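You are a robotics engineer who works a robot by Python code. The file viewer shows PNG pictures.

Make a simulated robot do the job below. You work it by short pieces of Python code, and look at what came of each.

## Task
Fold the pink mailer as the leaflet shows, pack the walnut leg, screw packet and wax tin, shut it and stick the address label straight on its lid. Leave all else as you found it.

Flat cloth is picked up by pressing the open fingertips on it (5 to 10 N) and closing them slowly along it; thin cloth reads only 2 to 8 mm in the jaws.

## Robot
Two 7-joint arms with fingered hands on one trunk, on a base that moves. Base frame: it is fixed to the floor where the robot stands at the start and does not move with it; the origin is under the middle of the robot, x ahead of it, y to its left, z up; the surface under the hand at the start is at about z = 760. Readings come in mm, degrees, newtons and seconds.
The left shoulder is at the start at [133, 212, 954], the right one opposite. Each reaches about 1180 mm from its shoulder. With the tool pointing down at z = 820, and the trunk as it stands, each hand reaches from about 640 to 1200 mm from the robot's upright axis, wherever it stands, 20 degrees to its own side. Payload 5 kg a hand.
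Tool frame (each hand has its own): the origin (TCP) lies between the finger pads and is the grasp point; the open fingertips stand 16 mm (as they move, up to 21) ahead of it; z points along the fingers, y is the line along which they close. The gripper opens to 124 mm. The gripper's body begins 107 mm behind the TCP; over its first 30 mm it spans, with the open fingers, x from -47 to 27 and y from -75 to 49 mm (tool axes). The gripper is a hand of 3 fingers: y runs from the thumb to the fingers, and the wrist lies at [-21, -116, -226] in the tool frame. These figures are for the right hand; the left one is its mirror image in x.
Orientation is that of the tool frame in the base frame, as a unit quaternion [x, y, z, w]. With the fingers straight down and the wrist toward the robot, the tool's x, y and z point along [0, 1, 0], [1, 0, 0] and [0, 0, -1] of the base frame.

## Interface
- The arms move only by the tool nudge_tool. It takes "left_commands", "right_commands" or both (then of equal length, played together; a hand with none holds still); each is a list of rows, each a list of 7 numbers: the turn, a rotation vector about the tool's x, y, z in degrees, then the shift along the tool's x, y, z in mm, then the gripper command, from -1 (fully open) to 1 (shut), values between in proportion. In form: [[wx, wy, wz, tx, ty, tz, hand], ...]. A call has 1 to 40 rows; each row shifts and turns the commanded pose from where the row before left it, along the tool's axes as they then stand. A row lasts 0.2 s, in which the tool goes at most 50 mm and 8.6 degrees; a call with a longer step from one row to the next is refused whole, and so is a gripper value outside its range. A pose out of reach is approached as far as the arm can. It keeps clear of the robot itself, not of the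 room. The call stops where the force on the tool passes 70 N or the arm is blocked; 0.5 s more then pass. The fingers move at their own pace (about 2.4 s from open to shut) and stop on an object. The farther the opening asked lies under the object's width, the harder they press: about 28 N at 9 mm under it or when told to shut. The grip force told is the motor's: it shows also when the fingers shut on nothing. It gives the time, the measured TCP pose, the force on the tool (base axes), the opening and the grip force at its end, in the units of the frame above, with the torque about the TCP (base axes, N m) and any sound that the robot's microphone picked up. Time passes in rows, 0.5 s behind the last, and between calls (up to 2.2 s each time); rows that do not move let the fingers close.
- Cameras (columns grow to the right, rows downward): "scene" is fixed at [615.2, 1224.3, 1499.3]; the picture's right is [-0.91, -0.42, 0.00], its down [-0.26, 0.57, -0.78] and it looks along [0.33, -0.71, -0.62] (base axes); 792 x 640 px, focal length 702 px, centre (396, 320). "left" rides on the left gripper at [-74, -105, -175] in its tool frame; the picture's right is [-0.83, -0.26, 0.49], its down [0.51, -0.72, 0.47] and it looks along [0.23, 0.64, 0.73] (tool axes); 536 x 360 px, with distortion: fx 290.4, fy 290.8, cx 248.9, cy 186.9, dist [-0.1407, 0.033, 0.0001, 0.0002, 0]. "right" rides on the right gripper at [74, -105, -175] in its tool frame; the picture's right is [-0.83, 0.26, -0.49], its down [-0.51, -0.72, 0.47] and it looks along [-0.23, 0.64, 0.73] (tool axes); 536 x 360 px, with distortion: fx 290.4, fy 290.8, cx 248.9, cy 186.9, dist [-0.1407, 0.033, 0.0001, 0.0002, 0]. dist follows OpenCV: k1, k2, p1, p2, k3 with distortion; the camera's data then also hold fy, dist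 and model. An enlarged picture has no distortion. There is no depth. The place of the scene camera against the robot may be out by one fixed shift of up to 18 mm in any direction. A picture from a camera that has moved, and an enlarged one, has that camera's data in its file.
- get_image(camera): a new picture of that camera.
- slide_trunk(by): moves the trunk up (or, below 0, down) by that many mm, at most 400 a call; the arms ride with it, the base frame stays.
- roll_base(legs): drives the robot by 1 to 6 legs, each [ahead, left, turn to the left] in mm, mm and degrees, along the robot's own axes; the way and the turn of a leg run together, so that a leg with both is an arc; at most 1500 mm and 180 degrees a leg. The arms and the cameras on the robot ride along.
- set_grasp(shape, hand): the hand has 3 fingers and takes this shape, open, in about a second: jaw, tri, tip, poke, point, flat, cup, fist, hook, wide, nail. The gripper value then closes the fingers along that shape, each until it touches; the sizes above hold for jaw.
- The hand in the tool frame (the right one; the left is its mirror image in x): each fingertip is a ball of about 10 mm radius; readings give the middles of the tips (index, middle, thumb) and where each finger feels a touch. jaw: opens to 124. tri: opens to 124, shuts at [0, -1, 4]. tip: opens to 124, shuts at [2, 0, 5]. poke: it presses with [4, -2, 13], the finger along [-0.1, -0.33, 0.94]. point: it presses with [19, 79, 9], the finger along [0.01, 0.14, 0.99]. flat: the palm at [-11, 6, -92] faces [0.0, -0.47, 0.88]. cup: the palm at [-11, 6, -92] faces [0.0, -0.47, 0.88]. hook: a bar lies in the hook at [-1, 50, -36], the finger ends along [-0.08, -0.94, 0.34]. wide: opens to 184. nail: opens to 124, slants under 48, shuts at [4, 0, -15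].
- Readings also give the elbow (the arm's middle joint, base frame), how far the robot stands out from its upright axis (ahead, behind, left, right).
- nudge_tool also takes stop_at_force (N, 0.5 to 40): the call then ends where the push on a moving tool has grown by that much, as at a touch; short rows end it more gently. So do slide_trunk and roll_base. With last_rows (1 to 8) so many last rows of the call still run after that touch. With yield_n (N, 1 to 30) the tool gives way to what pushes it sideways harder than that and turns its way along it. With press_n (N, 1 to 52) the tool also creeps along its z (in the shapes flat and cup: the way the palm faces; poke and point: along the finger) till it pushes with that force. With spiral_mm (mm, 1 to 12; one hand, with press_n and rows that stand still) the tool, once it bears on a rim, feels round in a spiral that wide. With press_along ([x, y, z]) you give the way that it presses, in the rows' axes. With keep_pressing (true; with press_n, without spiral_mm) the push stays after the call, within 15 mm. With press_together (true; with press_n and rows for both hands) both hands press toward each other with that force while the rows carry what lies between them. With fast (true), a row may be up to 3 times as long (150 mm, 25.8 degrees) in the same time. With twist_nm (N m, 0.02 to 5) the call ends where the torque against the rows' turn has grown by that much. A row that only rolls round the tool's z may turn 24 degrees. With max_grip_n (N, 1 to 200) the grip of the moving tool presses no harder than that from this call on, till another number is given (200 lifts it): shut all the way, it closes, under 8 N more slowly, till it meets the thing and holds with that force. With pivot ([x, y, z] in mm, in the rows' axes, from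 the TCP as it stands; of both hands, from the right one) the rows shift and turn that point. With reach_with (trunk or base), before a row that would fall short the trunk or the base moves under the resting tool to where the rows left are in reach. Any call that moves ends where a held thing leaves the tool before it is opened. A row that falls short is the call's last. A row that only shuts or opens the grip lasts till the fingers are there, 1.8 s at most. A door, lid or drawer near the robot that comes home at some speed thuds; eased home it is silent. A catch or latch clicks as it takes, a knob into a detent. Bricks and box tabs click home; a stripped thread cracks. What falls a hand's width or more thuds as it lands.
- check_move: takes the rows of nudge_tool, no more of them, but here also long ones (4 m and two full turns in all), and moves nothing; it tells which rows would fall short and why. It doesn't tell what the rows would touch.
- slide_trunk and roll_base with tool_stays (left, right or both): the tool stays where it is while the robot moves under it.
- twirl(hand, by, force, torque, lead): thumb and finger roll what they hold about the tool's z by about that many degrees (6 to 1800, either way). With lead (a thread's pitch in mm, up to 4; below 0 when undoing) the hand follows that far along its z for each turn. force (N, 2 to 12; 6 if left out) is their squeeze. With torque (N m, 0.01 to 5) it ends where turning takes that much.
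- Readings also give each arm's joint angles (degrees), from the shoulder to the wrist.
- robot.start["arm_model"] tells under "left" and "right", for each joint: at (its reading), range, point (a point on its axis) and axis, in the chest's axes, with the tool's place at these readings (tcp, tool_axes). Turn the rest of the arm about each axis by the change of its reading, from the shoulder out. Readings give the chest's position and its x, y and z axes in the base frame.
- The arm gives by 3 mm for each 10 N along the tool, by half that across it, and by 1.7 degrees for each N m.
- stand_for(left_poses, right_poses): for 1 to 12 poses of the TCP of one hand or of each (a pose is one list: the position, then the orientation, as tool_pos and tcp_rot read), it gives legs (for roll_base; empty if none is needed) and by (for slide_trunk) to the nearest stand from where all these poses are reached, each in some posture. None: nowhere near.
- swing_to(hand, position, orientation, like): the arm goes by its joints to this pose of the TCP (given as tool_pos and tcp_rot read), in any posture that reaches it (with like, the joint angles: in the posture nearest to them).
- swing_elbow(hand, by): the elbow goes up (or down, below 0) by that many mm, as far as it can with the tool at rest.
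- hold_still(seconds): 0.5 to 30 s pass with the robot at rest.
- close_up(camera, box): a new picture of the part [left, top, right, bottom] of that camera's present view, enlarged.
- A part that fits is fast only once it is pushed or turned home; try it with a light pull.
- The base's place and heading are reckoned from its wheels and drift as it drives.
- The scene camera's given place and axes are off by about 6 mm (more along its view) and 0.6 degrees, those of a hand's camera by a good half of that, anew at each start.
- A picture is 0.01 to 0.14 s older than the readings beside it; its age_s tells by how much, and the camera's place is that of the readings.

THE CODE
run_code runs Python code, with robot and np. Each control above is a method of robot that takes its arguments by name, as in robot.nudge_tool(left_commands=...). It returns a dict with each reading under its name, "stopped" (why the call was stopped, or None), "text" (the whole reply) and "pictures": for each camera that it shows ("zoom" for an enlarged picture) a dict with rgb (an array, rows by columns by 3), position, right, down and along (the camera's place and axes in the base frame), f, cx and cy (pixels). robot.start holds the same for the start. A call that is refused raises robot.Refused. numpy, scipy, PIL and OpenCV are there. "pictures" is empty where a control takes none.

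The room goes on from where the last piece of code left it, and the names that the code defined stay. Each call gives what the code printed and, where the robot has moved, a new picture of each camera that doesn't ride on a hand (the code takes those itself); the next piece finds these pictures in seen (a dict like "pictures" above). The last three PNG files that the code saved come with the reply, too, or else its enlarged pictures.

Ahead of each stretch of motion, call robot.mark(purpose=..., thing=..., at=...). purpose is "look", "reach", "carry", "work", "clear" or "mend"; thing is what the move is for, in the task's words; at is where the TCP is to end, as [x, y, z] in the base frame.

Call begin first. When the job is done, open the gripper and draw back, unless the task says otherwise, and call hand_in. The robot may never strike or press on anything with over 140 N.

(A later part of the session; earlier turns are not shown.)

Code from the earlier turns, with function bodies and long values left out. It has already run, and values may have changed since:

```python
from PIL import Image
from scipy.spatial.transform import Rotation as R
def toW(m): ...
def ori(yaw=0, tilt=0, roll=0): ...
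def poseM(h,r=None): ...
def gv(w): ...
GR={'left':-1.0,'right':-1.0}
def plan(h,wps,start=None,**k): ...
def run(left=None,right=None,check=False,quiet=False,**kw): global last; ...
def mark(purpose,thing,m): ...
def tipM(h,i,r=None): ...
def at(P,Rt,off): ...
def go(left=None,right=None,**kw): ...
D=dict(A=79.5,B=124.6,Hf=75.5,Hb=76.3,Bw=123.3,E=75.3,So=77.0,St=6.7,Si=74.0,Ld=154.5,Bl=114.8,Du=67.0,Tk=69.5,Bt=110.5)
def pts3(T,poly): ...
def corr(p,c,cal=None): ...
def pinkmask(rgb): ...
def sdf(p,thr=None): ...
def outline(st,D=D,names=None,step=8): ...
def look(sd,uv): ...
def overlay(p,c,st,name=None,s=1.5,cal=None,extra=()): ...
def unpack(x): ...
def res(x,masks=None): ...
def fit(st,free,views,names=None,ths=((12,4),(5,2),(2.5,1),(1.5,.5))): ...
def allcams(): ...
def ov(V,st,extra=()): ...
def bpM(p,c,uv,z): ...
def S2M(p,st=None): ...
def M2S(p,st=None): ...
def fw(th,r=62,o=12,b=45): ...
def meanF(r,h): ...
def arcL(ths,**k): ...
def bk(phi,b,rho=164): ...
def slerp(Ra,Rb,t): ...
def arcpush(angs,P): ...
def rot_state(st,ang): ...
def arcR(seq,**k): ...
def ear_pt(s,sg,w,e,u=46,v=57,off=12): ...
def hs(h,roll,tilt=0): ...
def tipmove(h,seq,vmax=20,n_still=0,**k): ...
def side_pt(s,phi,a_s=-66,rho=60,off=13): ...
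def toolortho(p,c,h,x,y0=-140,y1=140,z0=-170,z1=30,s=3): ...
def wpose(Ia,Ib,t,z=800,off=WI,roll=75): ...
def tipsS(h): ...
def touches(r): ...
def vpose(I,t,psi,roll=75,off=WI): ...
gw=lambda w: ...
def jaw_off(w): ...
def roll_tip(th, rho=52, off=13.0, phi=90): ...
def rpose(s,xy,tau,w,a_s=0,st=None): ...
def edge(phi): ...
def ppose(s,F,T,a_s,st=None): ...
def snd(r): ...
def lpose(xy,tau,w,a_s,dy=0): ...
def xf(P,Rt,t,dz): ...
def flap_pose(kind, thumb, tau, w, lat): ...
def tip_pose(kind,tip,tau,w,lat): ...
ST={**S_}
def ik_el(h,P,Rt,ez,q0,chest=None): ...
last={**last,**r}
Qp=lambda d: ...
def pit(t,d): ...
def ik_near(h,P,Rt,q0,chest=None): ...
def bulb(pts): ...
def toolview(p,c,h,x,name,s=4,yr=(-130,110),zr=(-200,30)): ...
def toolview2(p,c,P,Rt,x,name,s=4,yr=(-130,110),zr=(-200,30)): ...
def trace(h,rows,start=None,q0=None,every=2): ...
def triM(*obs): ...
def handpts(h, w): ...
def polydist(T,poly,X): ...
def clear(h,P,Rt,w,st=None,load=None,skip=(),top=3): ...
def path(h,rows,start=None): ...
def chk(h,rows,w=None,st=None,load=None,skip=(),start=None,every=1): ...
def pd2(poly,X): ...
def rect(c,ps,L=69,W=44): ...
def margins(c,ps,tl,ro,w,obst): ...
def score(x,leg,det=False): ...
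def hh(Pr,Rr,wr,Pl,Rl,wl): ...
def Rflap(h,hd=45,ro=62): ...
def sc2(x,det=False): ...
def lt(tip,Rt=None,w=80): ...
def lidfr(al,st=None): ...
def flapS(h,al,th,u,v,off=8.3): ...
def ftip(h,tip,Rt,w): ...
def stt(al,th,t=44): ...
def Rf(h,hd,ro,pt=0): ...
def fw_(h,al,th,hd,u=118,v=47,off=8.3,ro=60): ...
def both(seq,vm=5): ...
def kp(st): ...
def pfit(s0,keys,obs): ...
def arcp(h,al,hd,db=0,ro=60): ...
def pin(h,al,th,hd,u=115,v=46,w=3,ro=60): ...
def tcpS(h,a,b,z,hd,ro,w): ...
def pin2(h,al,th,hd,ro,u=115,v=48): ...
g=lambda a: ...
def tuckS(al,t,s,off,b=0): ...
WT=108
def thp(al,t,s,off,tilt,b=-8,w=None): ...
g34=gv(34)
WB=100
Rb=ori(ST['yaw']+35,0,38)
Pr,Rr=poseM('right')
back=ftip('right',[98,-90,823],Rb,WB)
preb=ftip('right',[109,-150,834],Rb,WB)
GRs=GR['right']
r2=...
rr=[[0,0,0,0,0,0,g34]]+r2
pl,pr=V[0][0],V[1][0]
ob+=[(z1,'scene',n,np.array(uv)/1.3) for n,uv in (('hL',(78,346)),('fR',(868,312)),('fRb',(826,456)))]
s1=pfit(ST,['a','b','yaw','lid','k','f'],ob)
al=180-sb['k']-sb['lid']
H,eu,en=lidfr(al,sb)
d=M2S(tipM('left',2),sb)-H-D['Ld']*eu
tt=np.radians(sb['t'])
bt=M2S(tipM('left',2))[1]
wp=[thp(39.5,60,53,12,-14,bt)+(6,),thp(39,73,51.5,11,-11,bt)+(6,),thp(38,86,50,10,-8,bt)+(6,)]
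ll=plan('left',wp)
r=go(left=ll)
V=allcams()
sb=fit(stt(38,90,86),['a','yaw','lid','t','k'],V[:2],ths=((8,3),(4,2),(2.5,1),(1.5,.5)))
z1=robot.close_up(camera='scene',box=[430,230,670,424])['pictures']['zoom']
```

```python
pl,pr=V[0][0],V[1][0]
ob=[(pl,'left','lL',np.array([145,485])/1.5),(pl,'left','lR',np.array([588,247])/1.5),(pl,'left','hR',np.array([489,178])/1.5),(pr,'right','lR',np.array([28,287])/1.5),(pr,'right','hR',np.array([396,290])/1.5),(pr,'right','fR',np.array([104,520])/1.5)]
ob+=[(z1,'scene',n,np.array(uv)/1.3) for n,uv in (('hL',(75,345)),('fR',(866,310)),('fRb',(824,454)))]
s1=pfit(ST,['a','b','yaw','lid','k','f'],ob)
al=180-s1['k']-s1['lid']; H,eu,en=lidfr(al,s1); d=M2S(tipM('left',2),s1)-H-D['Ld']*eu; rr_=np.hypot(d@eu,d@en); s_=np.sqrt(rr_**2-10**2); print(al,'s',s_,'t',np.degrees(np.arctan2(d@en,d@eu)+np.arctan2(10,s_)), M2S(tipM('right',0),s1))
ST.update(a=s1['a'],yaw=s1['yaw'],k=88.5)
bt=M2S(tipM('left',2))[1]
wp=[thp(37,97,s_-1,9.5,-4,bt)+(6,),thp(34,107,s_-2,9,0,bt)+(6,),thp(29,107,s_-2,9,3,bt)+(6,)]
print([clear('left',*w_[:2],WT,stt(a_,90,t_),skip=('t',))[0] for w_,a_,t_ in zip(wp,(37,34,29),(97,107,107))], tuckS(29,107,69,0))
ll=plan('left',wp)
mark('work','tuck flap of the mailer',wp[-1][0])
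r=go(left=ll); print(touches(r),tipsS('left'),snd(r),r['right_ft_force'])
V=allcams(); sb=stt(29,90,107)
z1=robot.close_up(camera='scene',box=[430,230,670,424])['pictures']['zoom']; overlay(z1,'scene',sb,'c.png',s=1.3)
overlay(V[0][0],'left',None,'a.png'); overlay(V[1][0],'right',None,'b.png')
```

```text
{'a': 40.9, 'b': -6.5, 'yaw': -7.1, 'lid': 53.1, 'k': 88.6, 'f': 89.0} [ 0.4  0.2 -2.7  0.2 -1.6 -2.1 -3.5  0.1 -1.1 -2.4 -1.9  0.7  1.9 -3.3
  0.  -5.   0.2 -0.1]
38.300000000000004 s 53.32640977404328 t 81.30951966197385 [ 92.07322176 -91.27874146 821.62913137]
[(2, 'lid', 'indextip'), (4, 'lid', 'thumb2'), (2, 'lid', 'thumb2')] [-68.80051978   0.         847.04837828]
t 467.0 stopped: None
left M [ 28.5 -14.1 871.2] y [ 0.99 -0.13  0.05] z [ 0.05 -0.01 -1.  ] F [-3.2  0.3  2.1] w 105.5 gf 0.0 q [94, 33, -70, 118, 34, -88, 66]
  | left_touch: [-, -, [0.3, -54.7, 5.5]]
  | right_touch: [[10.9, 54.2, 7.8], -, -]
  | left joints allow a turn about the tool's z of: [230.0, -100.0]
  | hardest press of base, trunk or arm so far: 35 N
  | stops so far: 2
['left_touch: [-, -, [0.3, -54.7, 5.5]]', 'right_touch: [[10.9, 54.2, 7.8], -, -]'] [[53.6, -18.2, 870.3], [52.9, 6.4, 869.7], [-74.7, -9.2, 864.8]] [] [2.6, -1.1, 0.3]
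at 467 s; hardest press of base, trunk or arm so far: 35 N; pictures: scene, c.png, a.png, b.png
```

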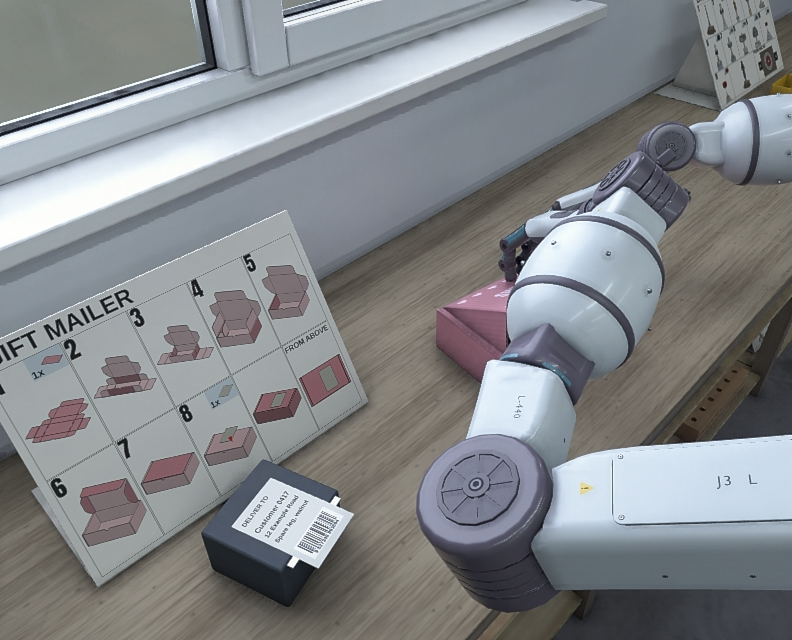

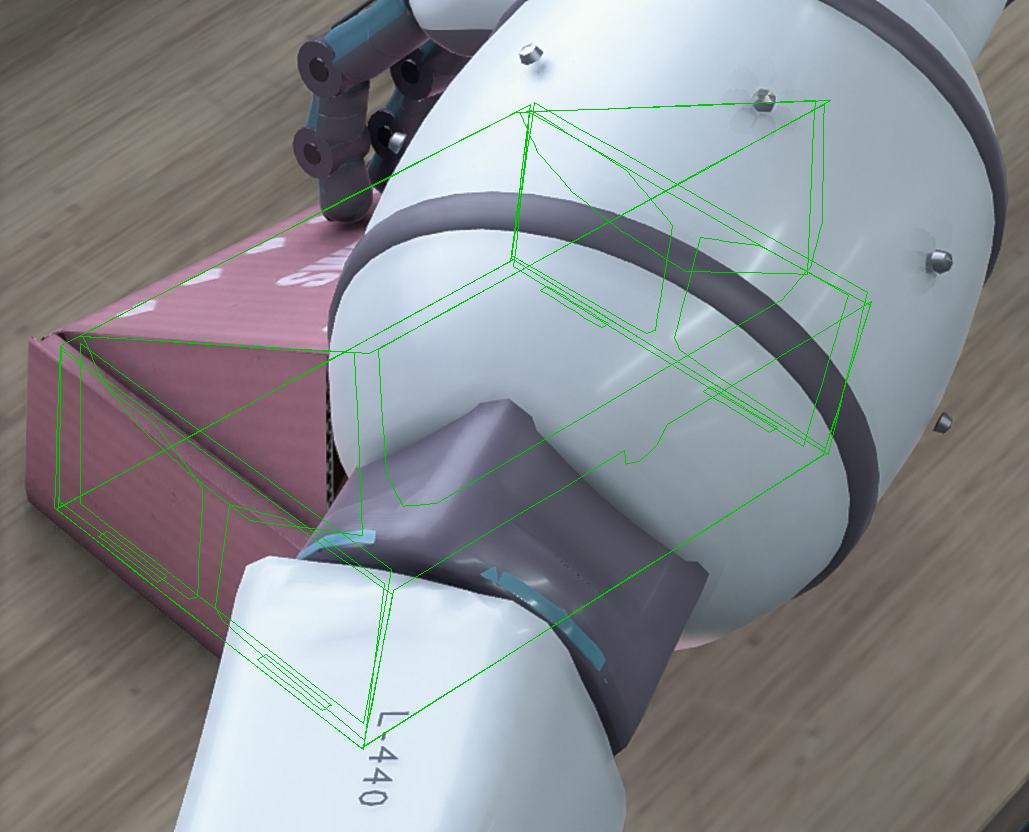

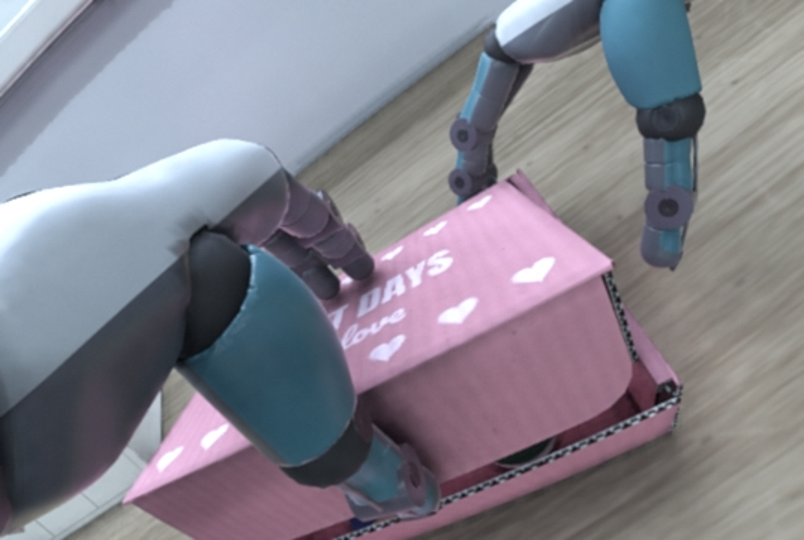

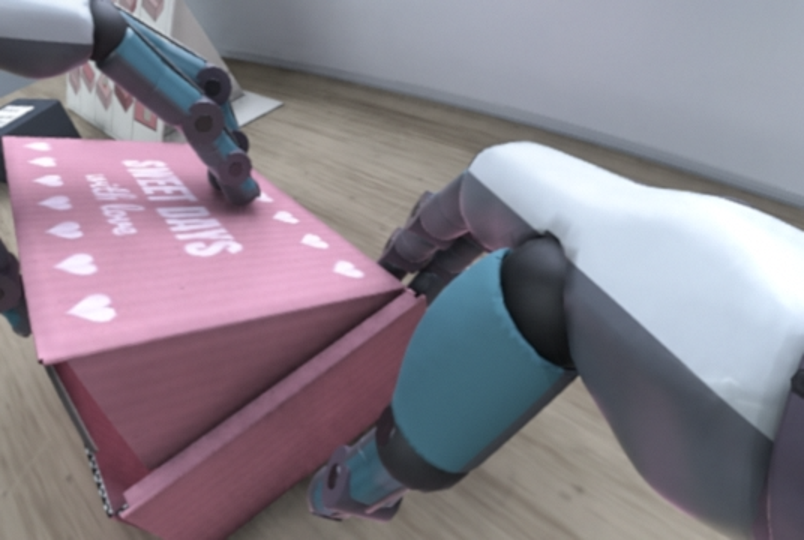

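```python
pl,pr=V[0][0],V[1][0]
ob=[(pl,'left','lL',np.array([125,501])/1.5),(pl,'left','lR',np.array([611,263])/1.5),(pl,'left','hR',np.array([507,180])/1.5),(pl,'left','fR',np.array([678,391])/1.5),(pl,'left','fRb',np.array([674,430])/1.5)]
sL=pfit(stt(29,90,102),['a','b','yaw','lid','k'],ob)
ob2=[(pr,'right','lR',np.array([44,361])/1.5),(pr,'right','lL',np.array([4,138])/1.5),(pr,'right','hR',np.array([404,288])/1.5),(pr,'right','fR',np.array([111,515])/1.5)]
sR=pfit(stt(29,90,102),['a','b','yaw','lid','k'],ob2)
s1=pfit(stt(29,90,102),['a','b','yaw','lid','k','f'],ob+ob2)
sL2=fit(sL,['t'],[V[0]],ths=((6,2),(3,1),(1.5,.5)))
for s_x in (sL2,s1):
    al=180-s_x['k']-s_x['lid']; H,eu,en=lidfr(al,s_x); d=M2S(tipM('left',2),s_x)-H-D['Ld']*eu; rr_=np.hypot(d@eu,d@en); s_=np.sqrt(rr_**2-8.5**2); t_=np.degrees(np.arctan2(d@en,d@eu)+np.arctan2(8.5,s_))
    tip=H+D['Ld']*eu+69*(np.cos(np.radians(t_))*eu+np.sin(np.radians(t_))*en)
    print(round(al,1),'s',round(s_,1),'t',round(t_,1),'tuck tip',tip.round(1),'wall top',(-79.5-75.6*np.cos(np.radians(s_x['f']))).round(1),'thumb',M2S(tipM('left',2),s_x).round(1))
overlay(pl,'left',sL2,'a.png'); overlay(pr,'right',s1,'b.png')
```

```text
{'a': 48.8, 'b': -9.4, 'yaw': -8.9, 'lid': 60.0, 'k': 91.4} [-0.6  0.2  1.8 -0.4 -0.5 -1.5  1.4  1.  -2.6 -0.3]
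{'a': 49.8, 'b': -9.3, 'yaw': -8.7, 'lid': 61.7, 'k': 90.3} [-1.6  0.5 -0.1 -0.1  1.5 -1.8 -0.1 -0.1]
{'a': 47.4, 'b': -9.1, 'yaw': -8.8, 'lid': 62.9, 'k': 89.0, 'f': 88.9} [ 0.6 -0.7  1.1 -0.6 -1.6 -2.5  0.5 -0.2 -1.7  1.2 -2.4  0.8 -0.9 -0.1
  1.  -1.3 -0.  -0.2]
fit {'t': 96.9} n 34 sd 0.83
28.6 s 53.7 t 101.5 tuck tip [-79.1   0.  847.6] wall top -83.5 thumb [-82.7  -9.4 864.8]
28.1 s 53.1 t 99.5 tuck tip [-78.3   0.  847. ] wall top -81.0 thumb [-81.3  -9.4 864.8]
at 467 s; hardest press of base, trunk or arm so far: 35 N; pictures: a.png, b.png
```

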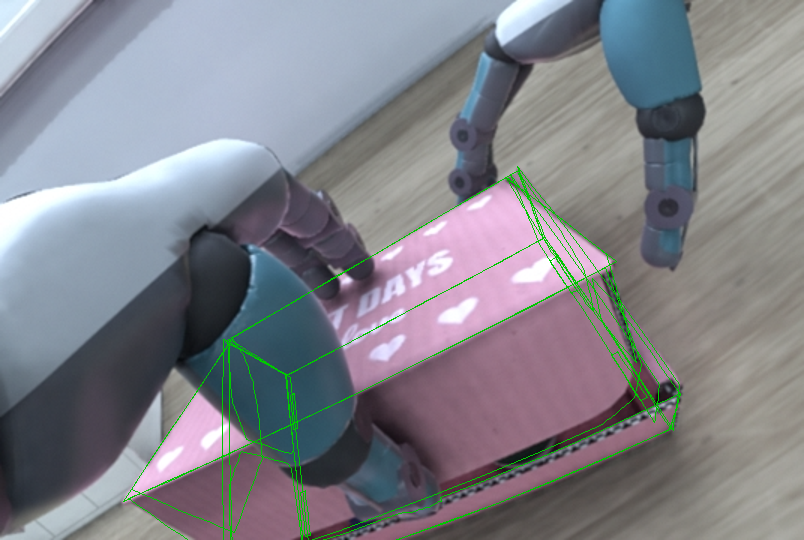

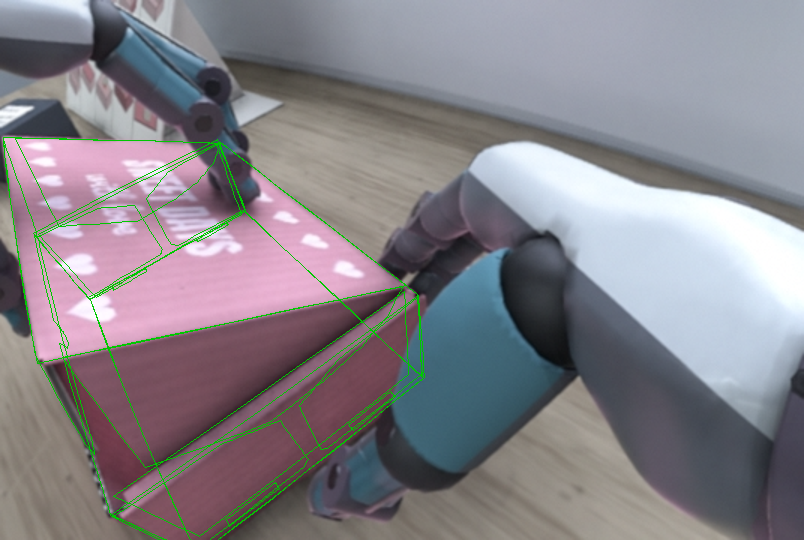

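```python
ST.update(a=48,b=-9.2,yaw=-8.8,k=90,f=88.5,lid=61.6,t=101)
Rs=R.from_euler('z',ST['yaw'],degrees=True).as_matrix()
th0=M2S(tipM('left',2)); print(th0)
def thq(a,z,tilt,w,b=None):
    Rt=ori(ST['yaw']+1,tilt); return (at(S2M([a,th0[1] if b is None else b,z]),Rt,(0,-w/2-9.5,3)),Rt,gv(w))
def lid_gap(p_,w,al):
    f_=M2S(p_[0]+p_[1]@np.array([0,w/2+9.5,5])); H,eu,en=lidfr(al); return round((f_-H)@eu),round(-(f_-H)@en-1.5,1)
wp=[thq(-77,863.5,14,90)+(5,),thq(-73,862,26,74)+(5,),thq(-72,860.5,35,62)+(5,)]
print([lid_gap(p_,w,28) for p_,w in zip(wp,(90,74,62))])
ll=plan('left',wp,wmax=4); print(len(ll),[round((1-x[6])*62) for x in ll]); trace('left',ll,every=20)
mark('work','tuck flap of the mailer',wp[-1][0])
r=go(left=ll); print(touches(r),tipsS('left'),snd(r),r['right_ft_force'])
V=allcams(); overlay(V[0][0],'left',None,'a.png'); overlay(V[1][0],'right',ST,'b.png')
```

```text
[-81.90861646  -9.37279812 864.76370401]
[(67, np.float64(17.9)), (89, np.float64(21.1)), (105, np.float64(17.4))]
9 [102, 96, 90, 85, 79, 74, 70, 66, 62]
0 [ 26. -14. 874.] [ 94.  34. -70. 120.  30. -88.  68.] 0.0 el [-224.  444.  990.] (array([-149.,  227., 1034.]), 274)
8 [  7. -12. 886.] [ 86.  38. -78. 131.  -8. -82.  78.] 0.0 el [-271.  476.  950.] (array([-225.,  247.,  971.]), 214)
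t 469.3 stopped: None
left M [  6.2 -13.1 885.3] y [ 0.81 -0.12  0.57] z [ 0.57 -0.08 -0.82] F [-2.9  1.7  1.5] w 82.9 gf 4.8 q [86, 39, -78, 130, -8, -82, 78]
  | left_touch: [-, -, [1.2, -42.8, 10.1]]
  | right_touch: [[12.6, 52.5, 7.5], -, -]
  | left joints allow a turn about the tool's z of: [100.0, -100.0]
  | hardest press of base, trunk or arm so far: 35 N
  | stops so far: 2
['left_touch: [-, -, [1.2, -42.8, 10.1]]', 'right_touch: [[12.6, 52.5, 7.5], -, -]'] [[3.0, -17.8, 910.6], [4.9, 5.3, 910.9], [-78.3, -10.2, 853.5]] [] [1.8, -1.9, -1.2]
at 470 s; hardest press of base, trunk or arm so far: 35 N; pictures: scene, a.png, b.png
```

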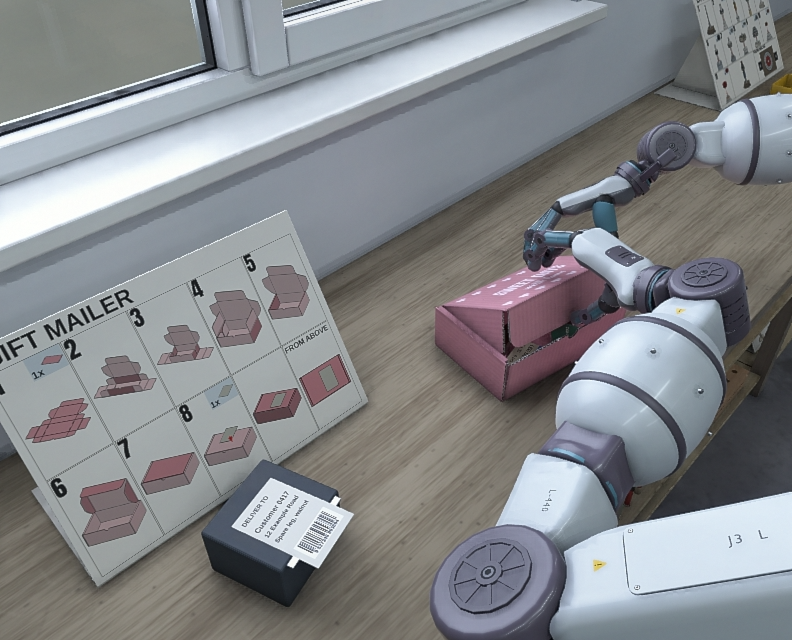

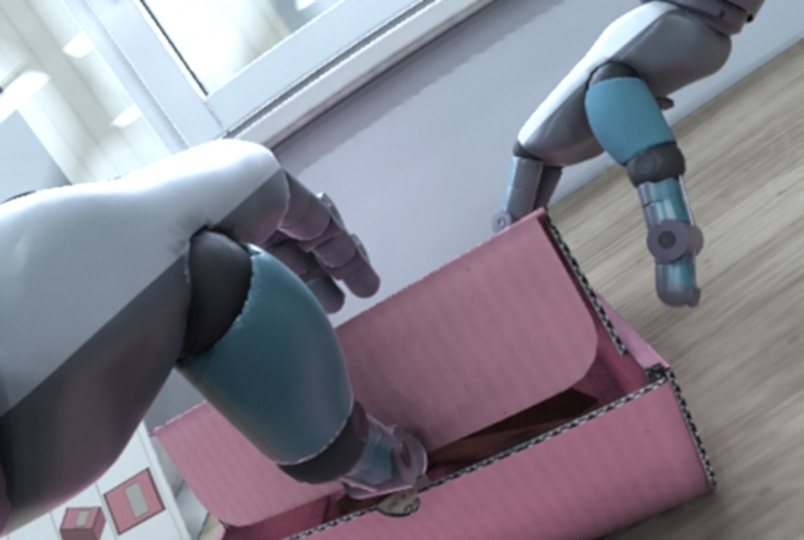

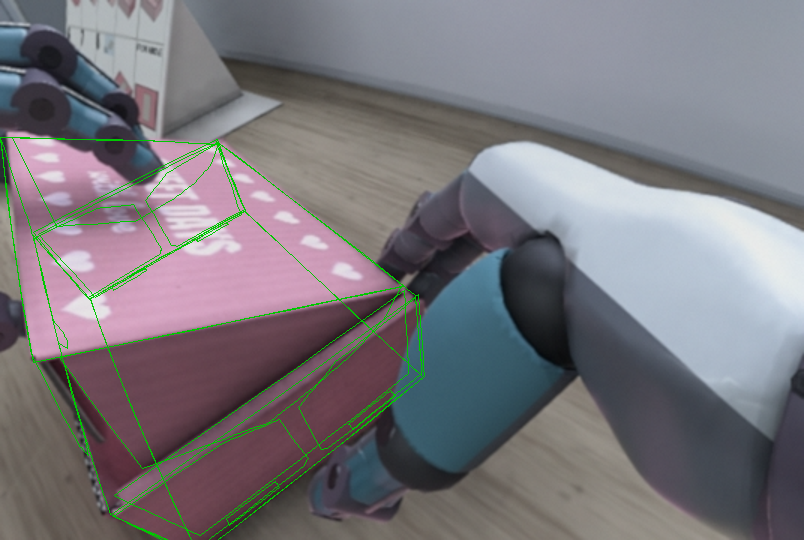

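```python
print(last['left_fingertips'])
th0=M2S(tipM('left',2)); W2=82
wp=[thq(-77.5,854.5,24,W2)+(6,),thq(-77.5,854.5,17,W2)+(6,),thq(-77.5,854,10,W2)+(6,)]
print([lid_gap(p_,W2,al) for p_,al in zip(wp,(28,23.5,18.5))])
ll=plan('left',wp,wmax=3.6)
for x in ll: x[6]=gv(W2)
mark('work','lid of the mailer',wp[-1][0])
r=go(left=ll); print(touches(r),tipsS('left'),snd(r),r['right_ft_force'])
V=allcams(); overlay(V[0][0],'left',None,'a.png'); overlay(V[1][0],'right',stt(19,90,108),'b.png')
z1=robot.close_up(camera='scene',box=[420,230,660,424])['pictures']['zoom']; Image.fromarray(z1['rgb']).save('c.png')
```

```text
[[-8.0, 50.3, 4.4], [15.1, 52.2, 5.4], [0.4, -49.0, 4.5]]
[(82, np.float64(16.6)), (72, np.float64(14.0)), (64, np.float64(9.1))]
t 472.0 stopped: None
left M [ 20.4 -12.6 869.5] y [ 0.97 -0.13  0.2 ] z [ 0.2  -0.02 -0.98] F [-2.4  0.4  8.9] w 82.8 gf 4.9 q [92, 35, -72, 122, 24, -87, 70]
  | left_touch: [[-8.0, 43.1, 11.4], [21.5, 51.5, 14.7], [-1.6, -45.4, 6.6]]
  | right_touch: [[12.2, 53.2, 8.1], -, -]
  | left joints allow a turn about the tool's z of: [240.0, -40.0]
  | hardest press of base, trunk or arm so far: 35 N
  | stops so far: 2
['left_touch: [[-8.0, 43.1, 11.4], [21.5, 51.5, 14.7], [-1.6, -45.4, 6.6]]', 'right_touch: [[12.2, 53.2, 8.1], -, -]'] [[21.8, -14.8, 874.0], [24.4, 8.7, 875.6], [-79.0, -8.8, 855.1]] [] [1.5, -2.1, -0.3]
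at 472 s; hardest press of base, trunk or arm so far: 35 N; pictures: scene, a.png, b.png, c.png
```

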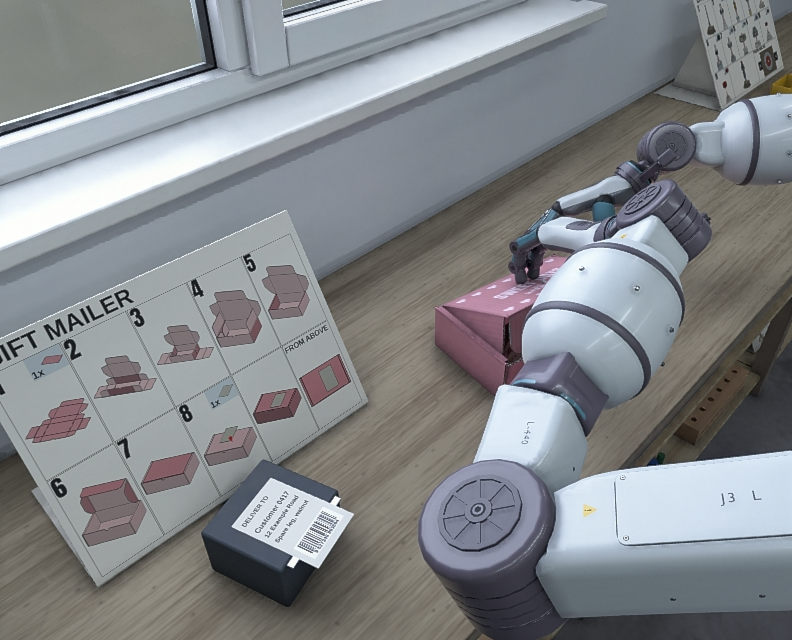

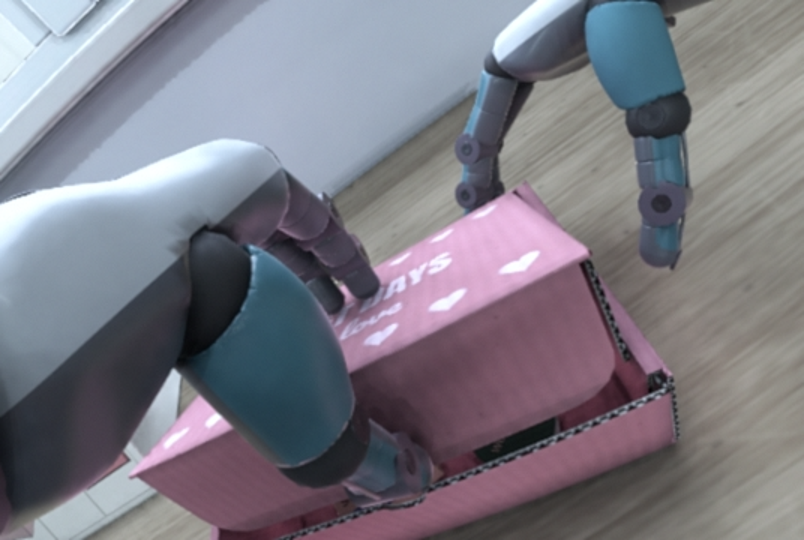

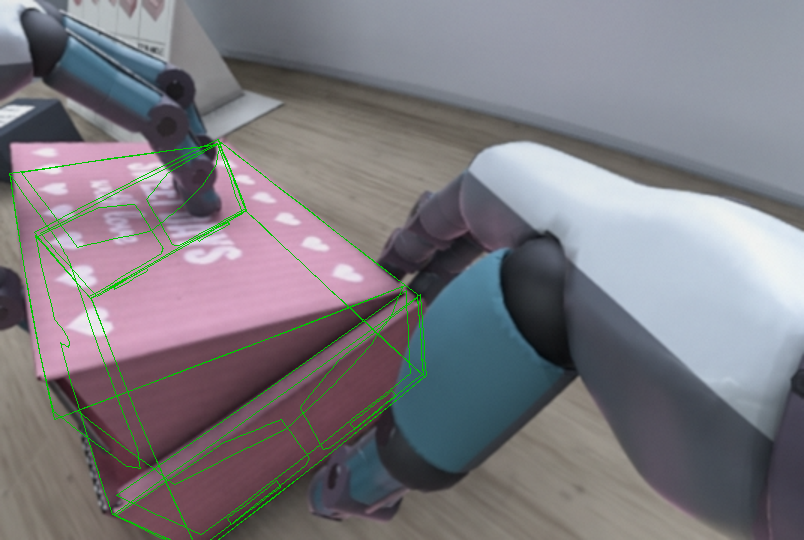

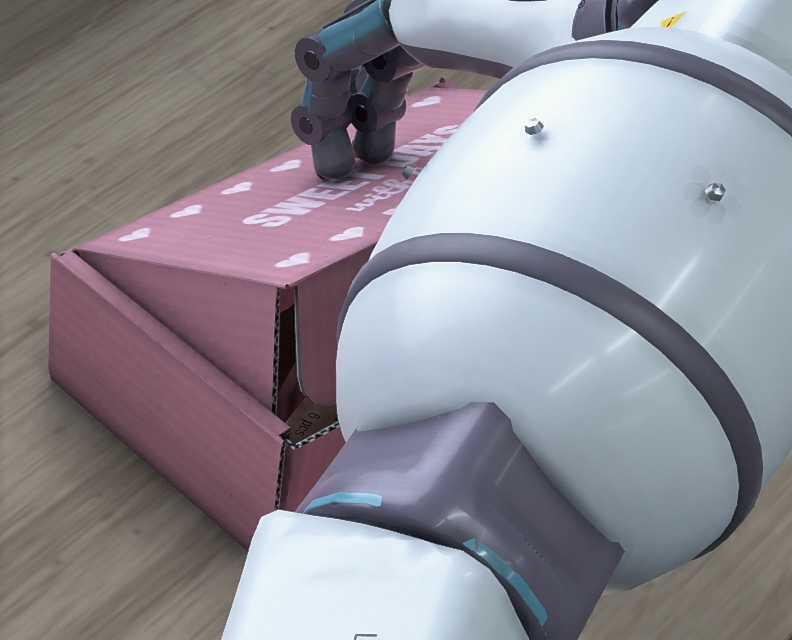

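```python
P0,R0=poseM('left'); thM=tipM('left',2); off=R0.T@(thM-P0)
Rn=ori(ST['yaw']+1,4.0); Pn=at(thM+[0,0,-4.5],Rn,off)
ll=plan('left',[(Pn,Rn,gv(W2),3.5)],wmax=2)
r=go(left=ll); print(touches(r),tipsS('left'),snd(r),r['right_ft_force'])
V=allcams(); pl,pr=V[0][0],V[1][0]
sb=fit(stt(20,90,108),['lid'],V[:2],ths=((12,3),(4,2),(2.5,1),(1.5,.5)))
overlay(V[0][0],'left',None,'a.png'); overlay(V[1][0],'right',stt(19,90,108),'b.png')
z1=robot.close_up(camera='scene',box=[420,230,660,424])['pictures']['zoom']; Image.fromarray(z1['rgb']).save('c.png')
```

```text
t 473.3 stopped: None
left M [ 21.7 -12.3 859.5] y [ 0.99 -0.13  0.08] z [ 0.08 -0.01 -1.  ] F [-7.1  3.4 10.9] w 82.7 gf 8.3 q [93, 34, -70, 119, 32, -88, 67]
  | left_touch: [[-12.8, 51.1, 16.1], [17.6, 48.1, 14.5], [0.7, -48.8, 5.1]]
  | right_touch: [[12.2, 54.6, 7.7], -, -]
  | left joints allow a turn about the tool's z of: [230.0, -100.0]
  | hardest press of base, trunk or arm so far: 35 N
  | stops so far: 2
['left_touch: [[-12.8, 51.1, 16.1], [17.6, 48.1, 14.5], [0.7, -48.8, 5.1]]', 'right_touch: [[12.2, 54.6, 7.7], -, -]'] [[21.4, -14.2, 858.1], [22.8, 11.1, 860.4], [-82.3, -8.4, 852.5]] [] [3.4, -3.1, -1.1]
fit {'lid': 69.7} n 35 sd 0.89
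at 473 s; hardest press of base, trunk or arm so far: 35 N; pictures: scene, a.png, b.png, c.png
```

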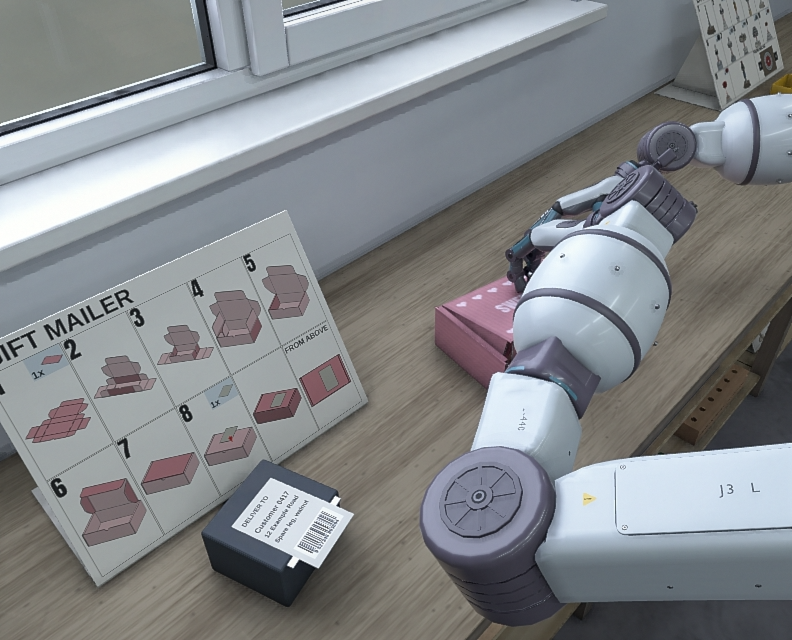

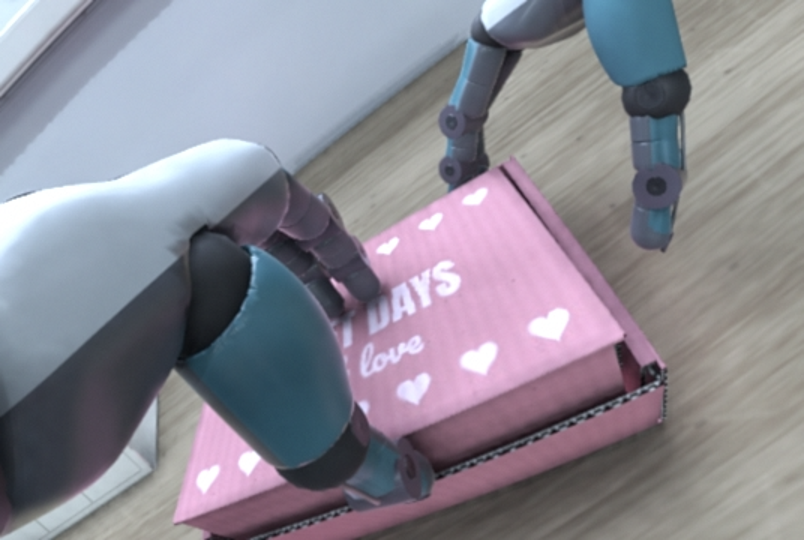

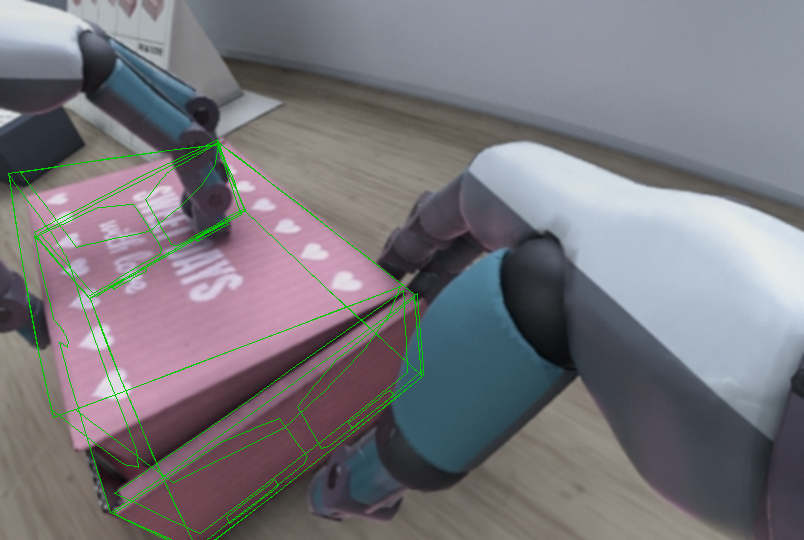

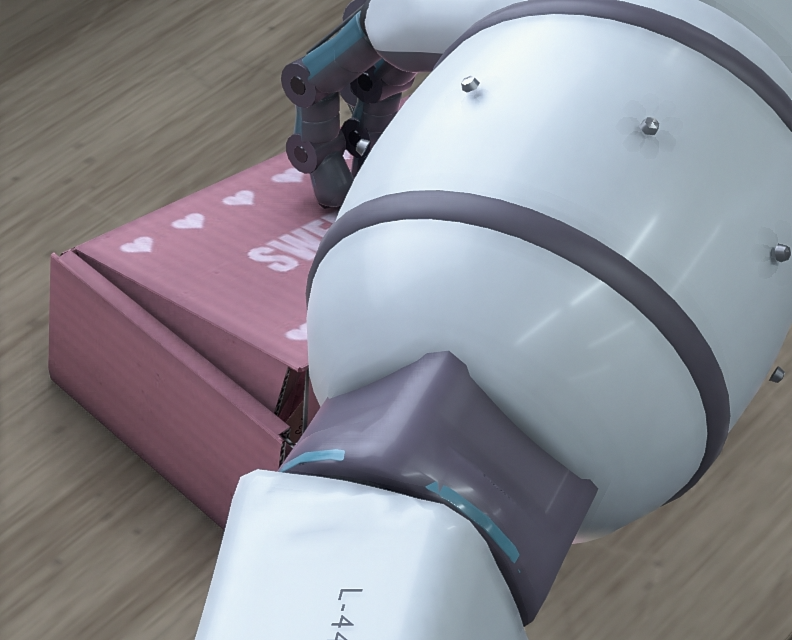

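```python
Rn=ori(ST['yaw']+1,0)
def fq(a,z,b=-3,w=W2): return (at(S2M([a,b,z]),Rn,(3.5,w/2+9.5,5)),Rn,gv(w))
ll=plan('left',[fq(10,872)+(8,),fq(-25,888)+(18,),fq(-50,889)+(14,),fq(-52,880)+(9,)])
mark('work','lid of the mailer',fq(-54,848)[0])
r=go(left=ll); print(touches(r),tipsS('left'),snd(r),r['right_ft_force'])
ll=plan('left',[fq(-54,845)+(5,)])
r=run(left=ll,stop_at_force=15); print(touches(r),tipsS('left'),snd(r),r['right_ft_force'])
V=allcams(); pl,pr=V[0][0],V[1][0]
overlay(V[0][0],'left',None,'a.png'); overlay(V[1][0],'right',stt(0,90,90),'b.png')
z1=robot.close_up(camera='scene',box=[420,230,660,424])['pictures']['zoom']; Image.fromarray(z1['rgb']).save('c.png')
```

```text
t 474.8 stopped: stopped in row 5 (left hand): the held thing left the tool; the commanded pose is now the measured one
left M [  3.  -10.8 873.9] y [ 0.99 -0.14 -0.02] z [-0.02 -0.   -1.  ] F [-0.5  0.2  0. ] w 81.1 gf 0.0 q [94, 34, -69, 119, 39, -92, 66]
  | left joints allow a turn about the tool's z of: [230.0, -100.0]
  | hardest press of base, trunk or arm so far: 35 N
  | stops so far: 2
  | stopped in row 5 (left hand): the held thing left the tool; the commanded pose is now the measured one
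[] [[6.2, -16.1, 867.9], [5.5, 7.4, 868.1], [-94.7, -8.8, 870.2]] [] [-0.8, -0.6, 0.1]
t 477.8 stopped: None
left M [-5.610e+01 -1.000e-01  8.508e+02] y [ 0.99 -0.14  0.  ] z [ 0.  0. -1.] F [ 1.5 -0.9  2.4] w 82.0 gf 0.1 q [91, 37, -71, 128, 34, -94, 71]
  | left_touch: [-, [10.4, 49.4, 16.0], -]
  | left joints allow a turn about the tool's z of: [250.0, -90.0]
  | hardest press of base, trunk or arm so far: 35 N
  | stops so far: 2
['left_touch: [-, [10.4, 49.4, 16.0], -]'] [[-53.5, -14.1, 845.0], [-54.5, 9.3, 846.2], [-156.0, -8.1, 846.4]] [] [0.1, 0.7, 0.1]
at 478 s; hardest press of base, trunk or arm so far: 35 N; pictures: scene, a.png, b.png, c.png
```

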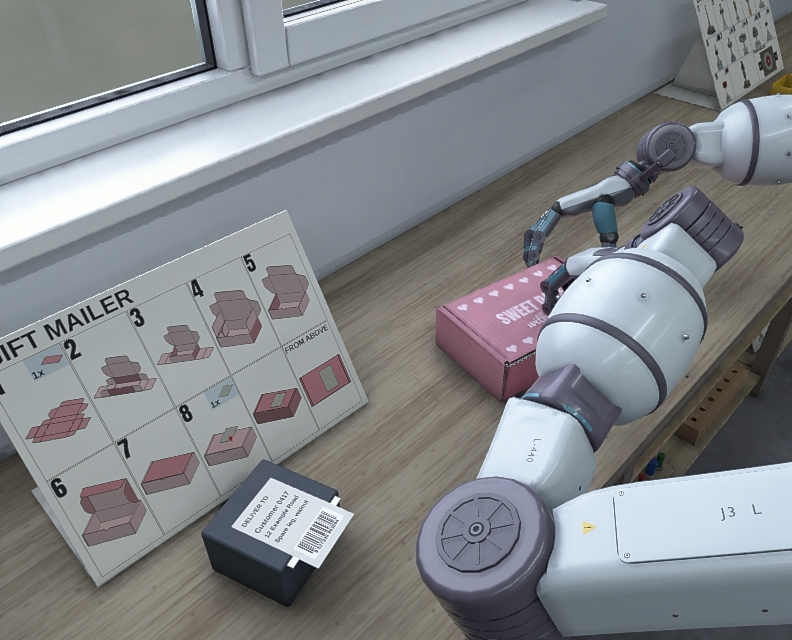

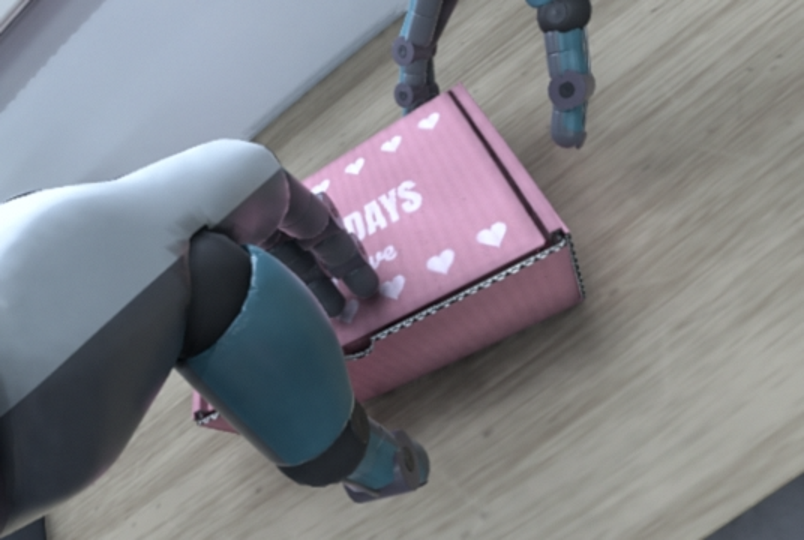

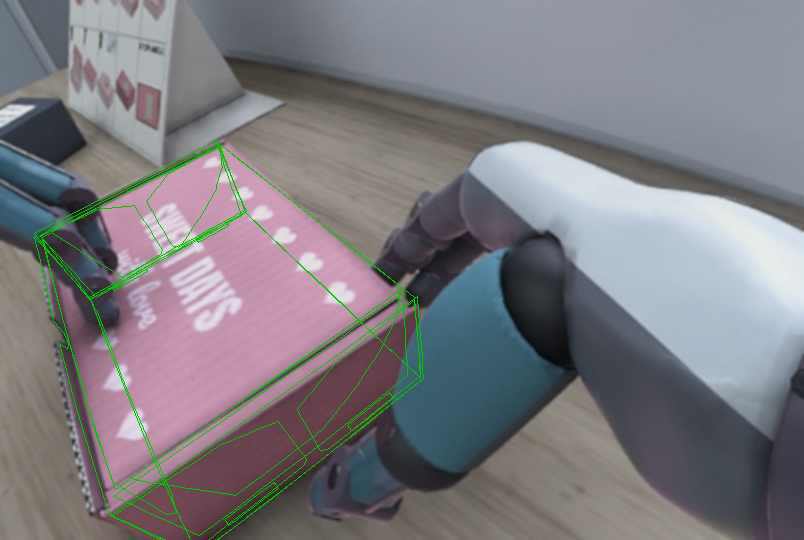

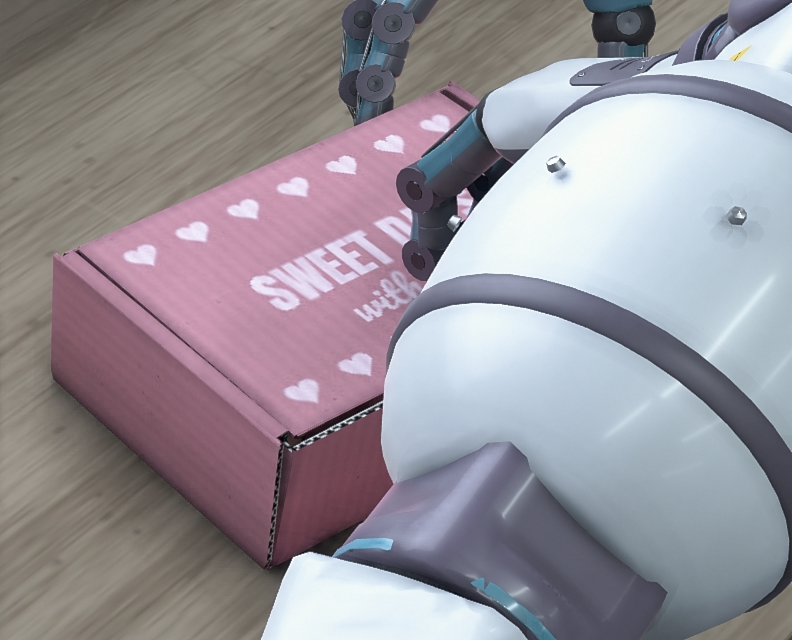

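```python
zl1=robot.close_up(camera='scene',box=[195,450,385,604])['pictures']['zoom']; Image.fromarray(zl1['rgb']).resize((1188,960),Image.BICUBIC).save('a.png')
zl2=robot.close_up(camera='scene',box=[180,330,380,492])['pictures']['zoom']; Image.fromarray(zl2['rgb']).resize((1188,960),Image.BICUBIC).save('b.png')
zl3=robot.close_up(camera='right',box=[0,0,150,120])['pictures']['zoom']; Image.fromarray(zl3['rgb']).save('c.png')
```

```text
at 478 s; hardest press of base, trunk or arm so far: 35 N; pictures: a.png, b.png, c.png
```

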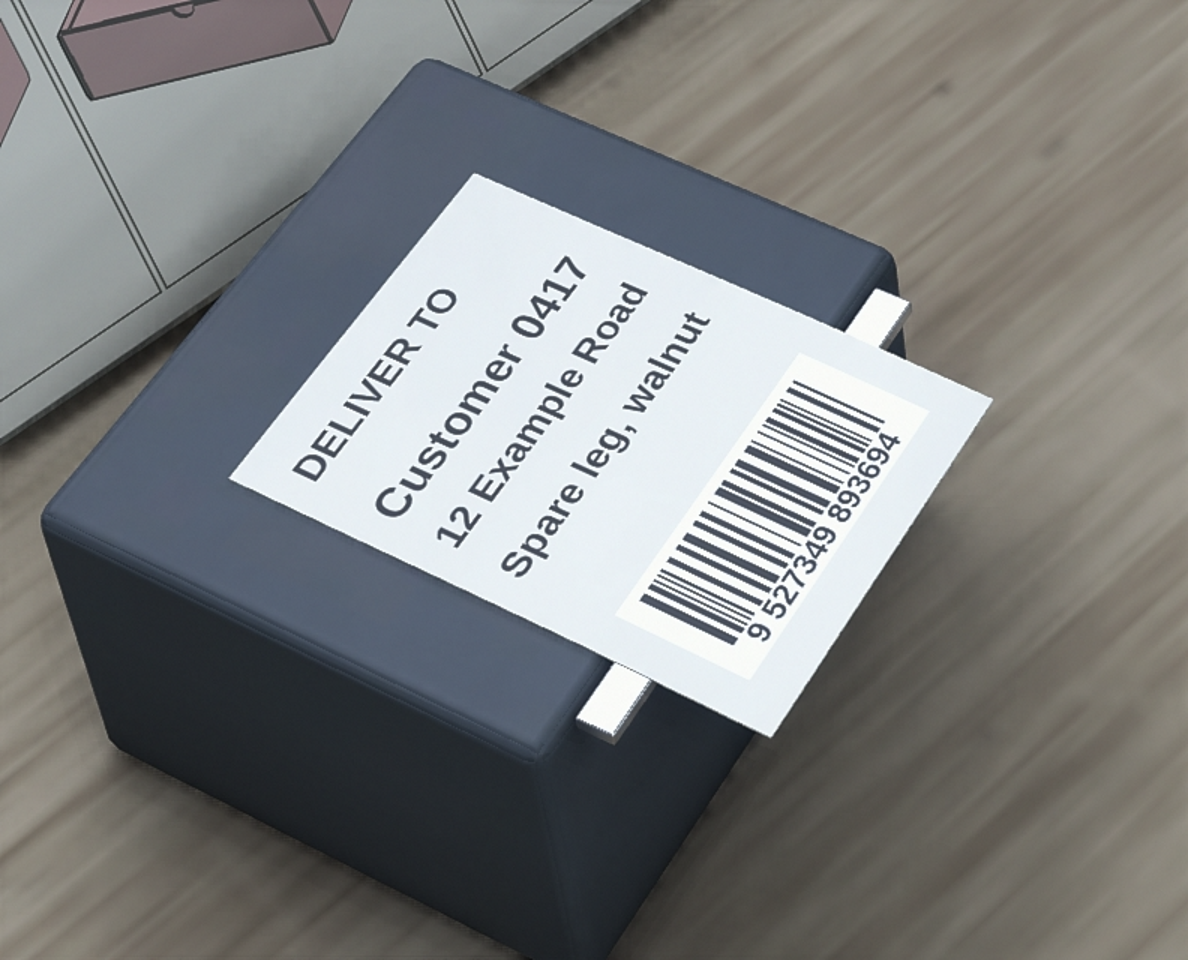

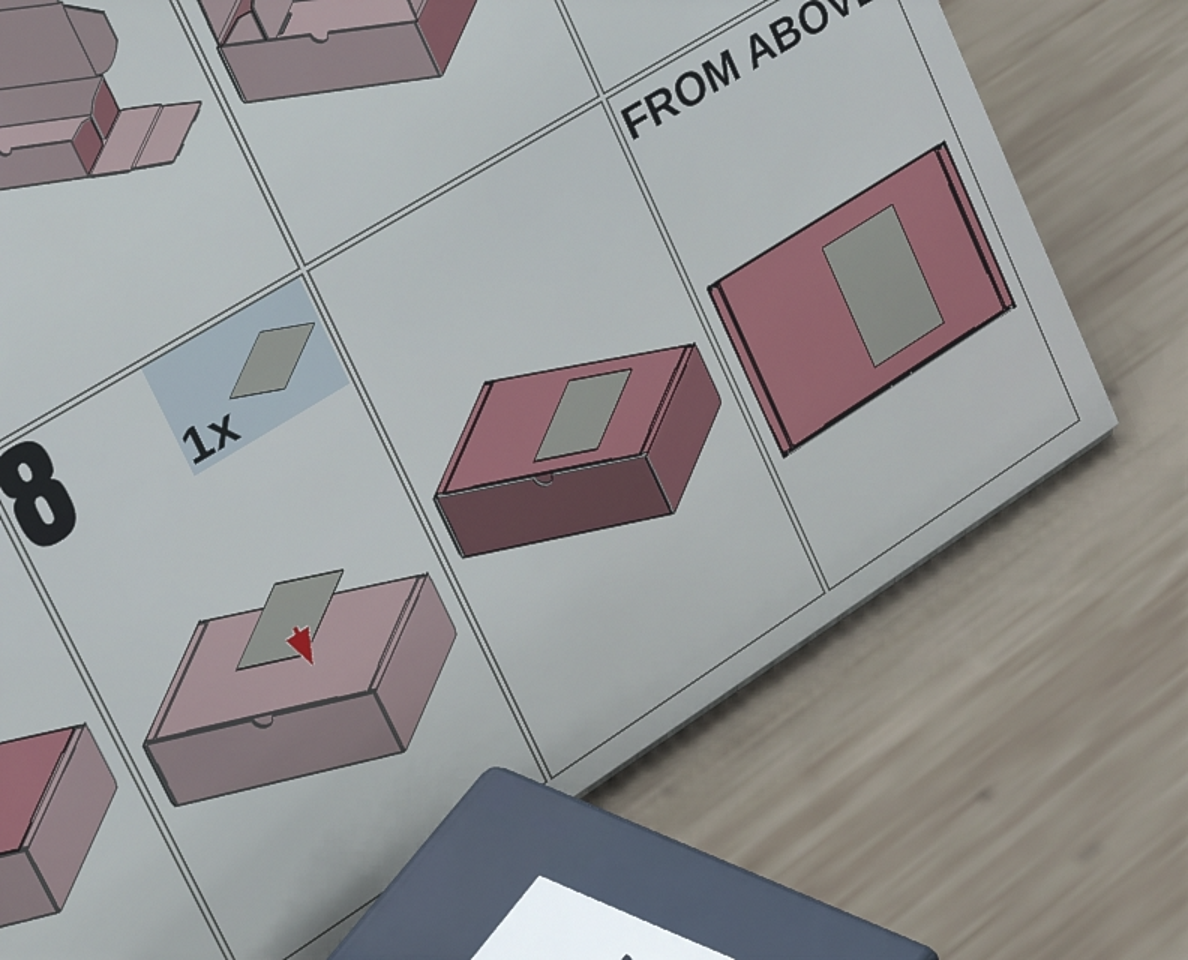

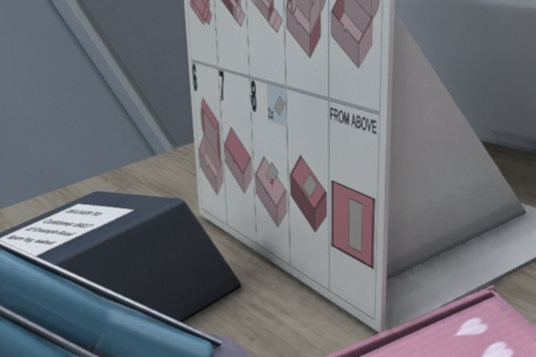

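```python
zl3=robot.close_up(camera='right',box=[0,55,60,95])['pictures']['zoom']; Image.fromarray(zl3['rgb']).resize((1072,720),Image.BICUBIC).save('c.png'); print(zl3['rgb'].shape)
CS={'FR':(474,173),'FL':(229,479),'NL':(773,738),'NR':(993,400),'barL':(612,737),'barR':(911,302),'pNL':(543,752),'pFLtop':(46,513),'pFLbot':(110,740)}
for z_ in (825,835):
    print(z_,{k:bpM(zl1,'scene',np.array(v)/1.5,z_)[:2].round(1).tolist() for k,v in CS.items()})
# height from the vertical edge of the printer
B_=bpM(zl1,'scene',np.array(CS['pFLbot'])/1.5,762)
for z_ in range(815,850,5): print(z_,(bpM(zl1,'scene',np.array(CS['pFLtop'])/1.5,z_)-B_).round(1))
```

```text
(357, 536, 3)
825 {'FR': [80.0, 483.8], 'FL': [55.9, 557.8], 'NL': [-55.6, 521.8], 'NR': [-31.4, 448.3], 'barL': [-35.5, 541.3], 'barR': [-3.9, 444.3], 'pNL': [-29.2, 551.4], 'pFLtop': [73.7, 585.3], 'pFLbot': [26.4, 602.8]}
835 {'FR': [72.7, 487.8], 'FL': [48.9, 560.6], 'NL': [-60.9, 525.2], 'NR': [-37.1, 452.8], 'barL': [-41.1, 544.4], 'barR': [-10.0, 448.9], 'pNL': [-34.9, 554.4], 'pFLtop': [66.4, 587.8], 'pFLbot': [19.8, 605.1]}
815 [13.3 -6.1 53. ]
820 [ 9.7 -4.9 58. ]
825 [ 6.1 -3.6 63. ]
830 [ 2.5 -2.4 68. ]
835 [-1.1 -1.2 73. ]
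840 [-4.7  0.1 78. ]
845 [-8.3  1.3 83. ]
at 478 s; hardest press of base, trunk or arm so far: 35 N; pictures: c.png
```

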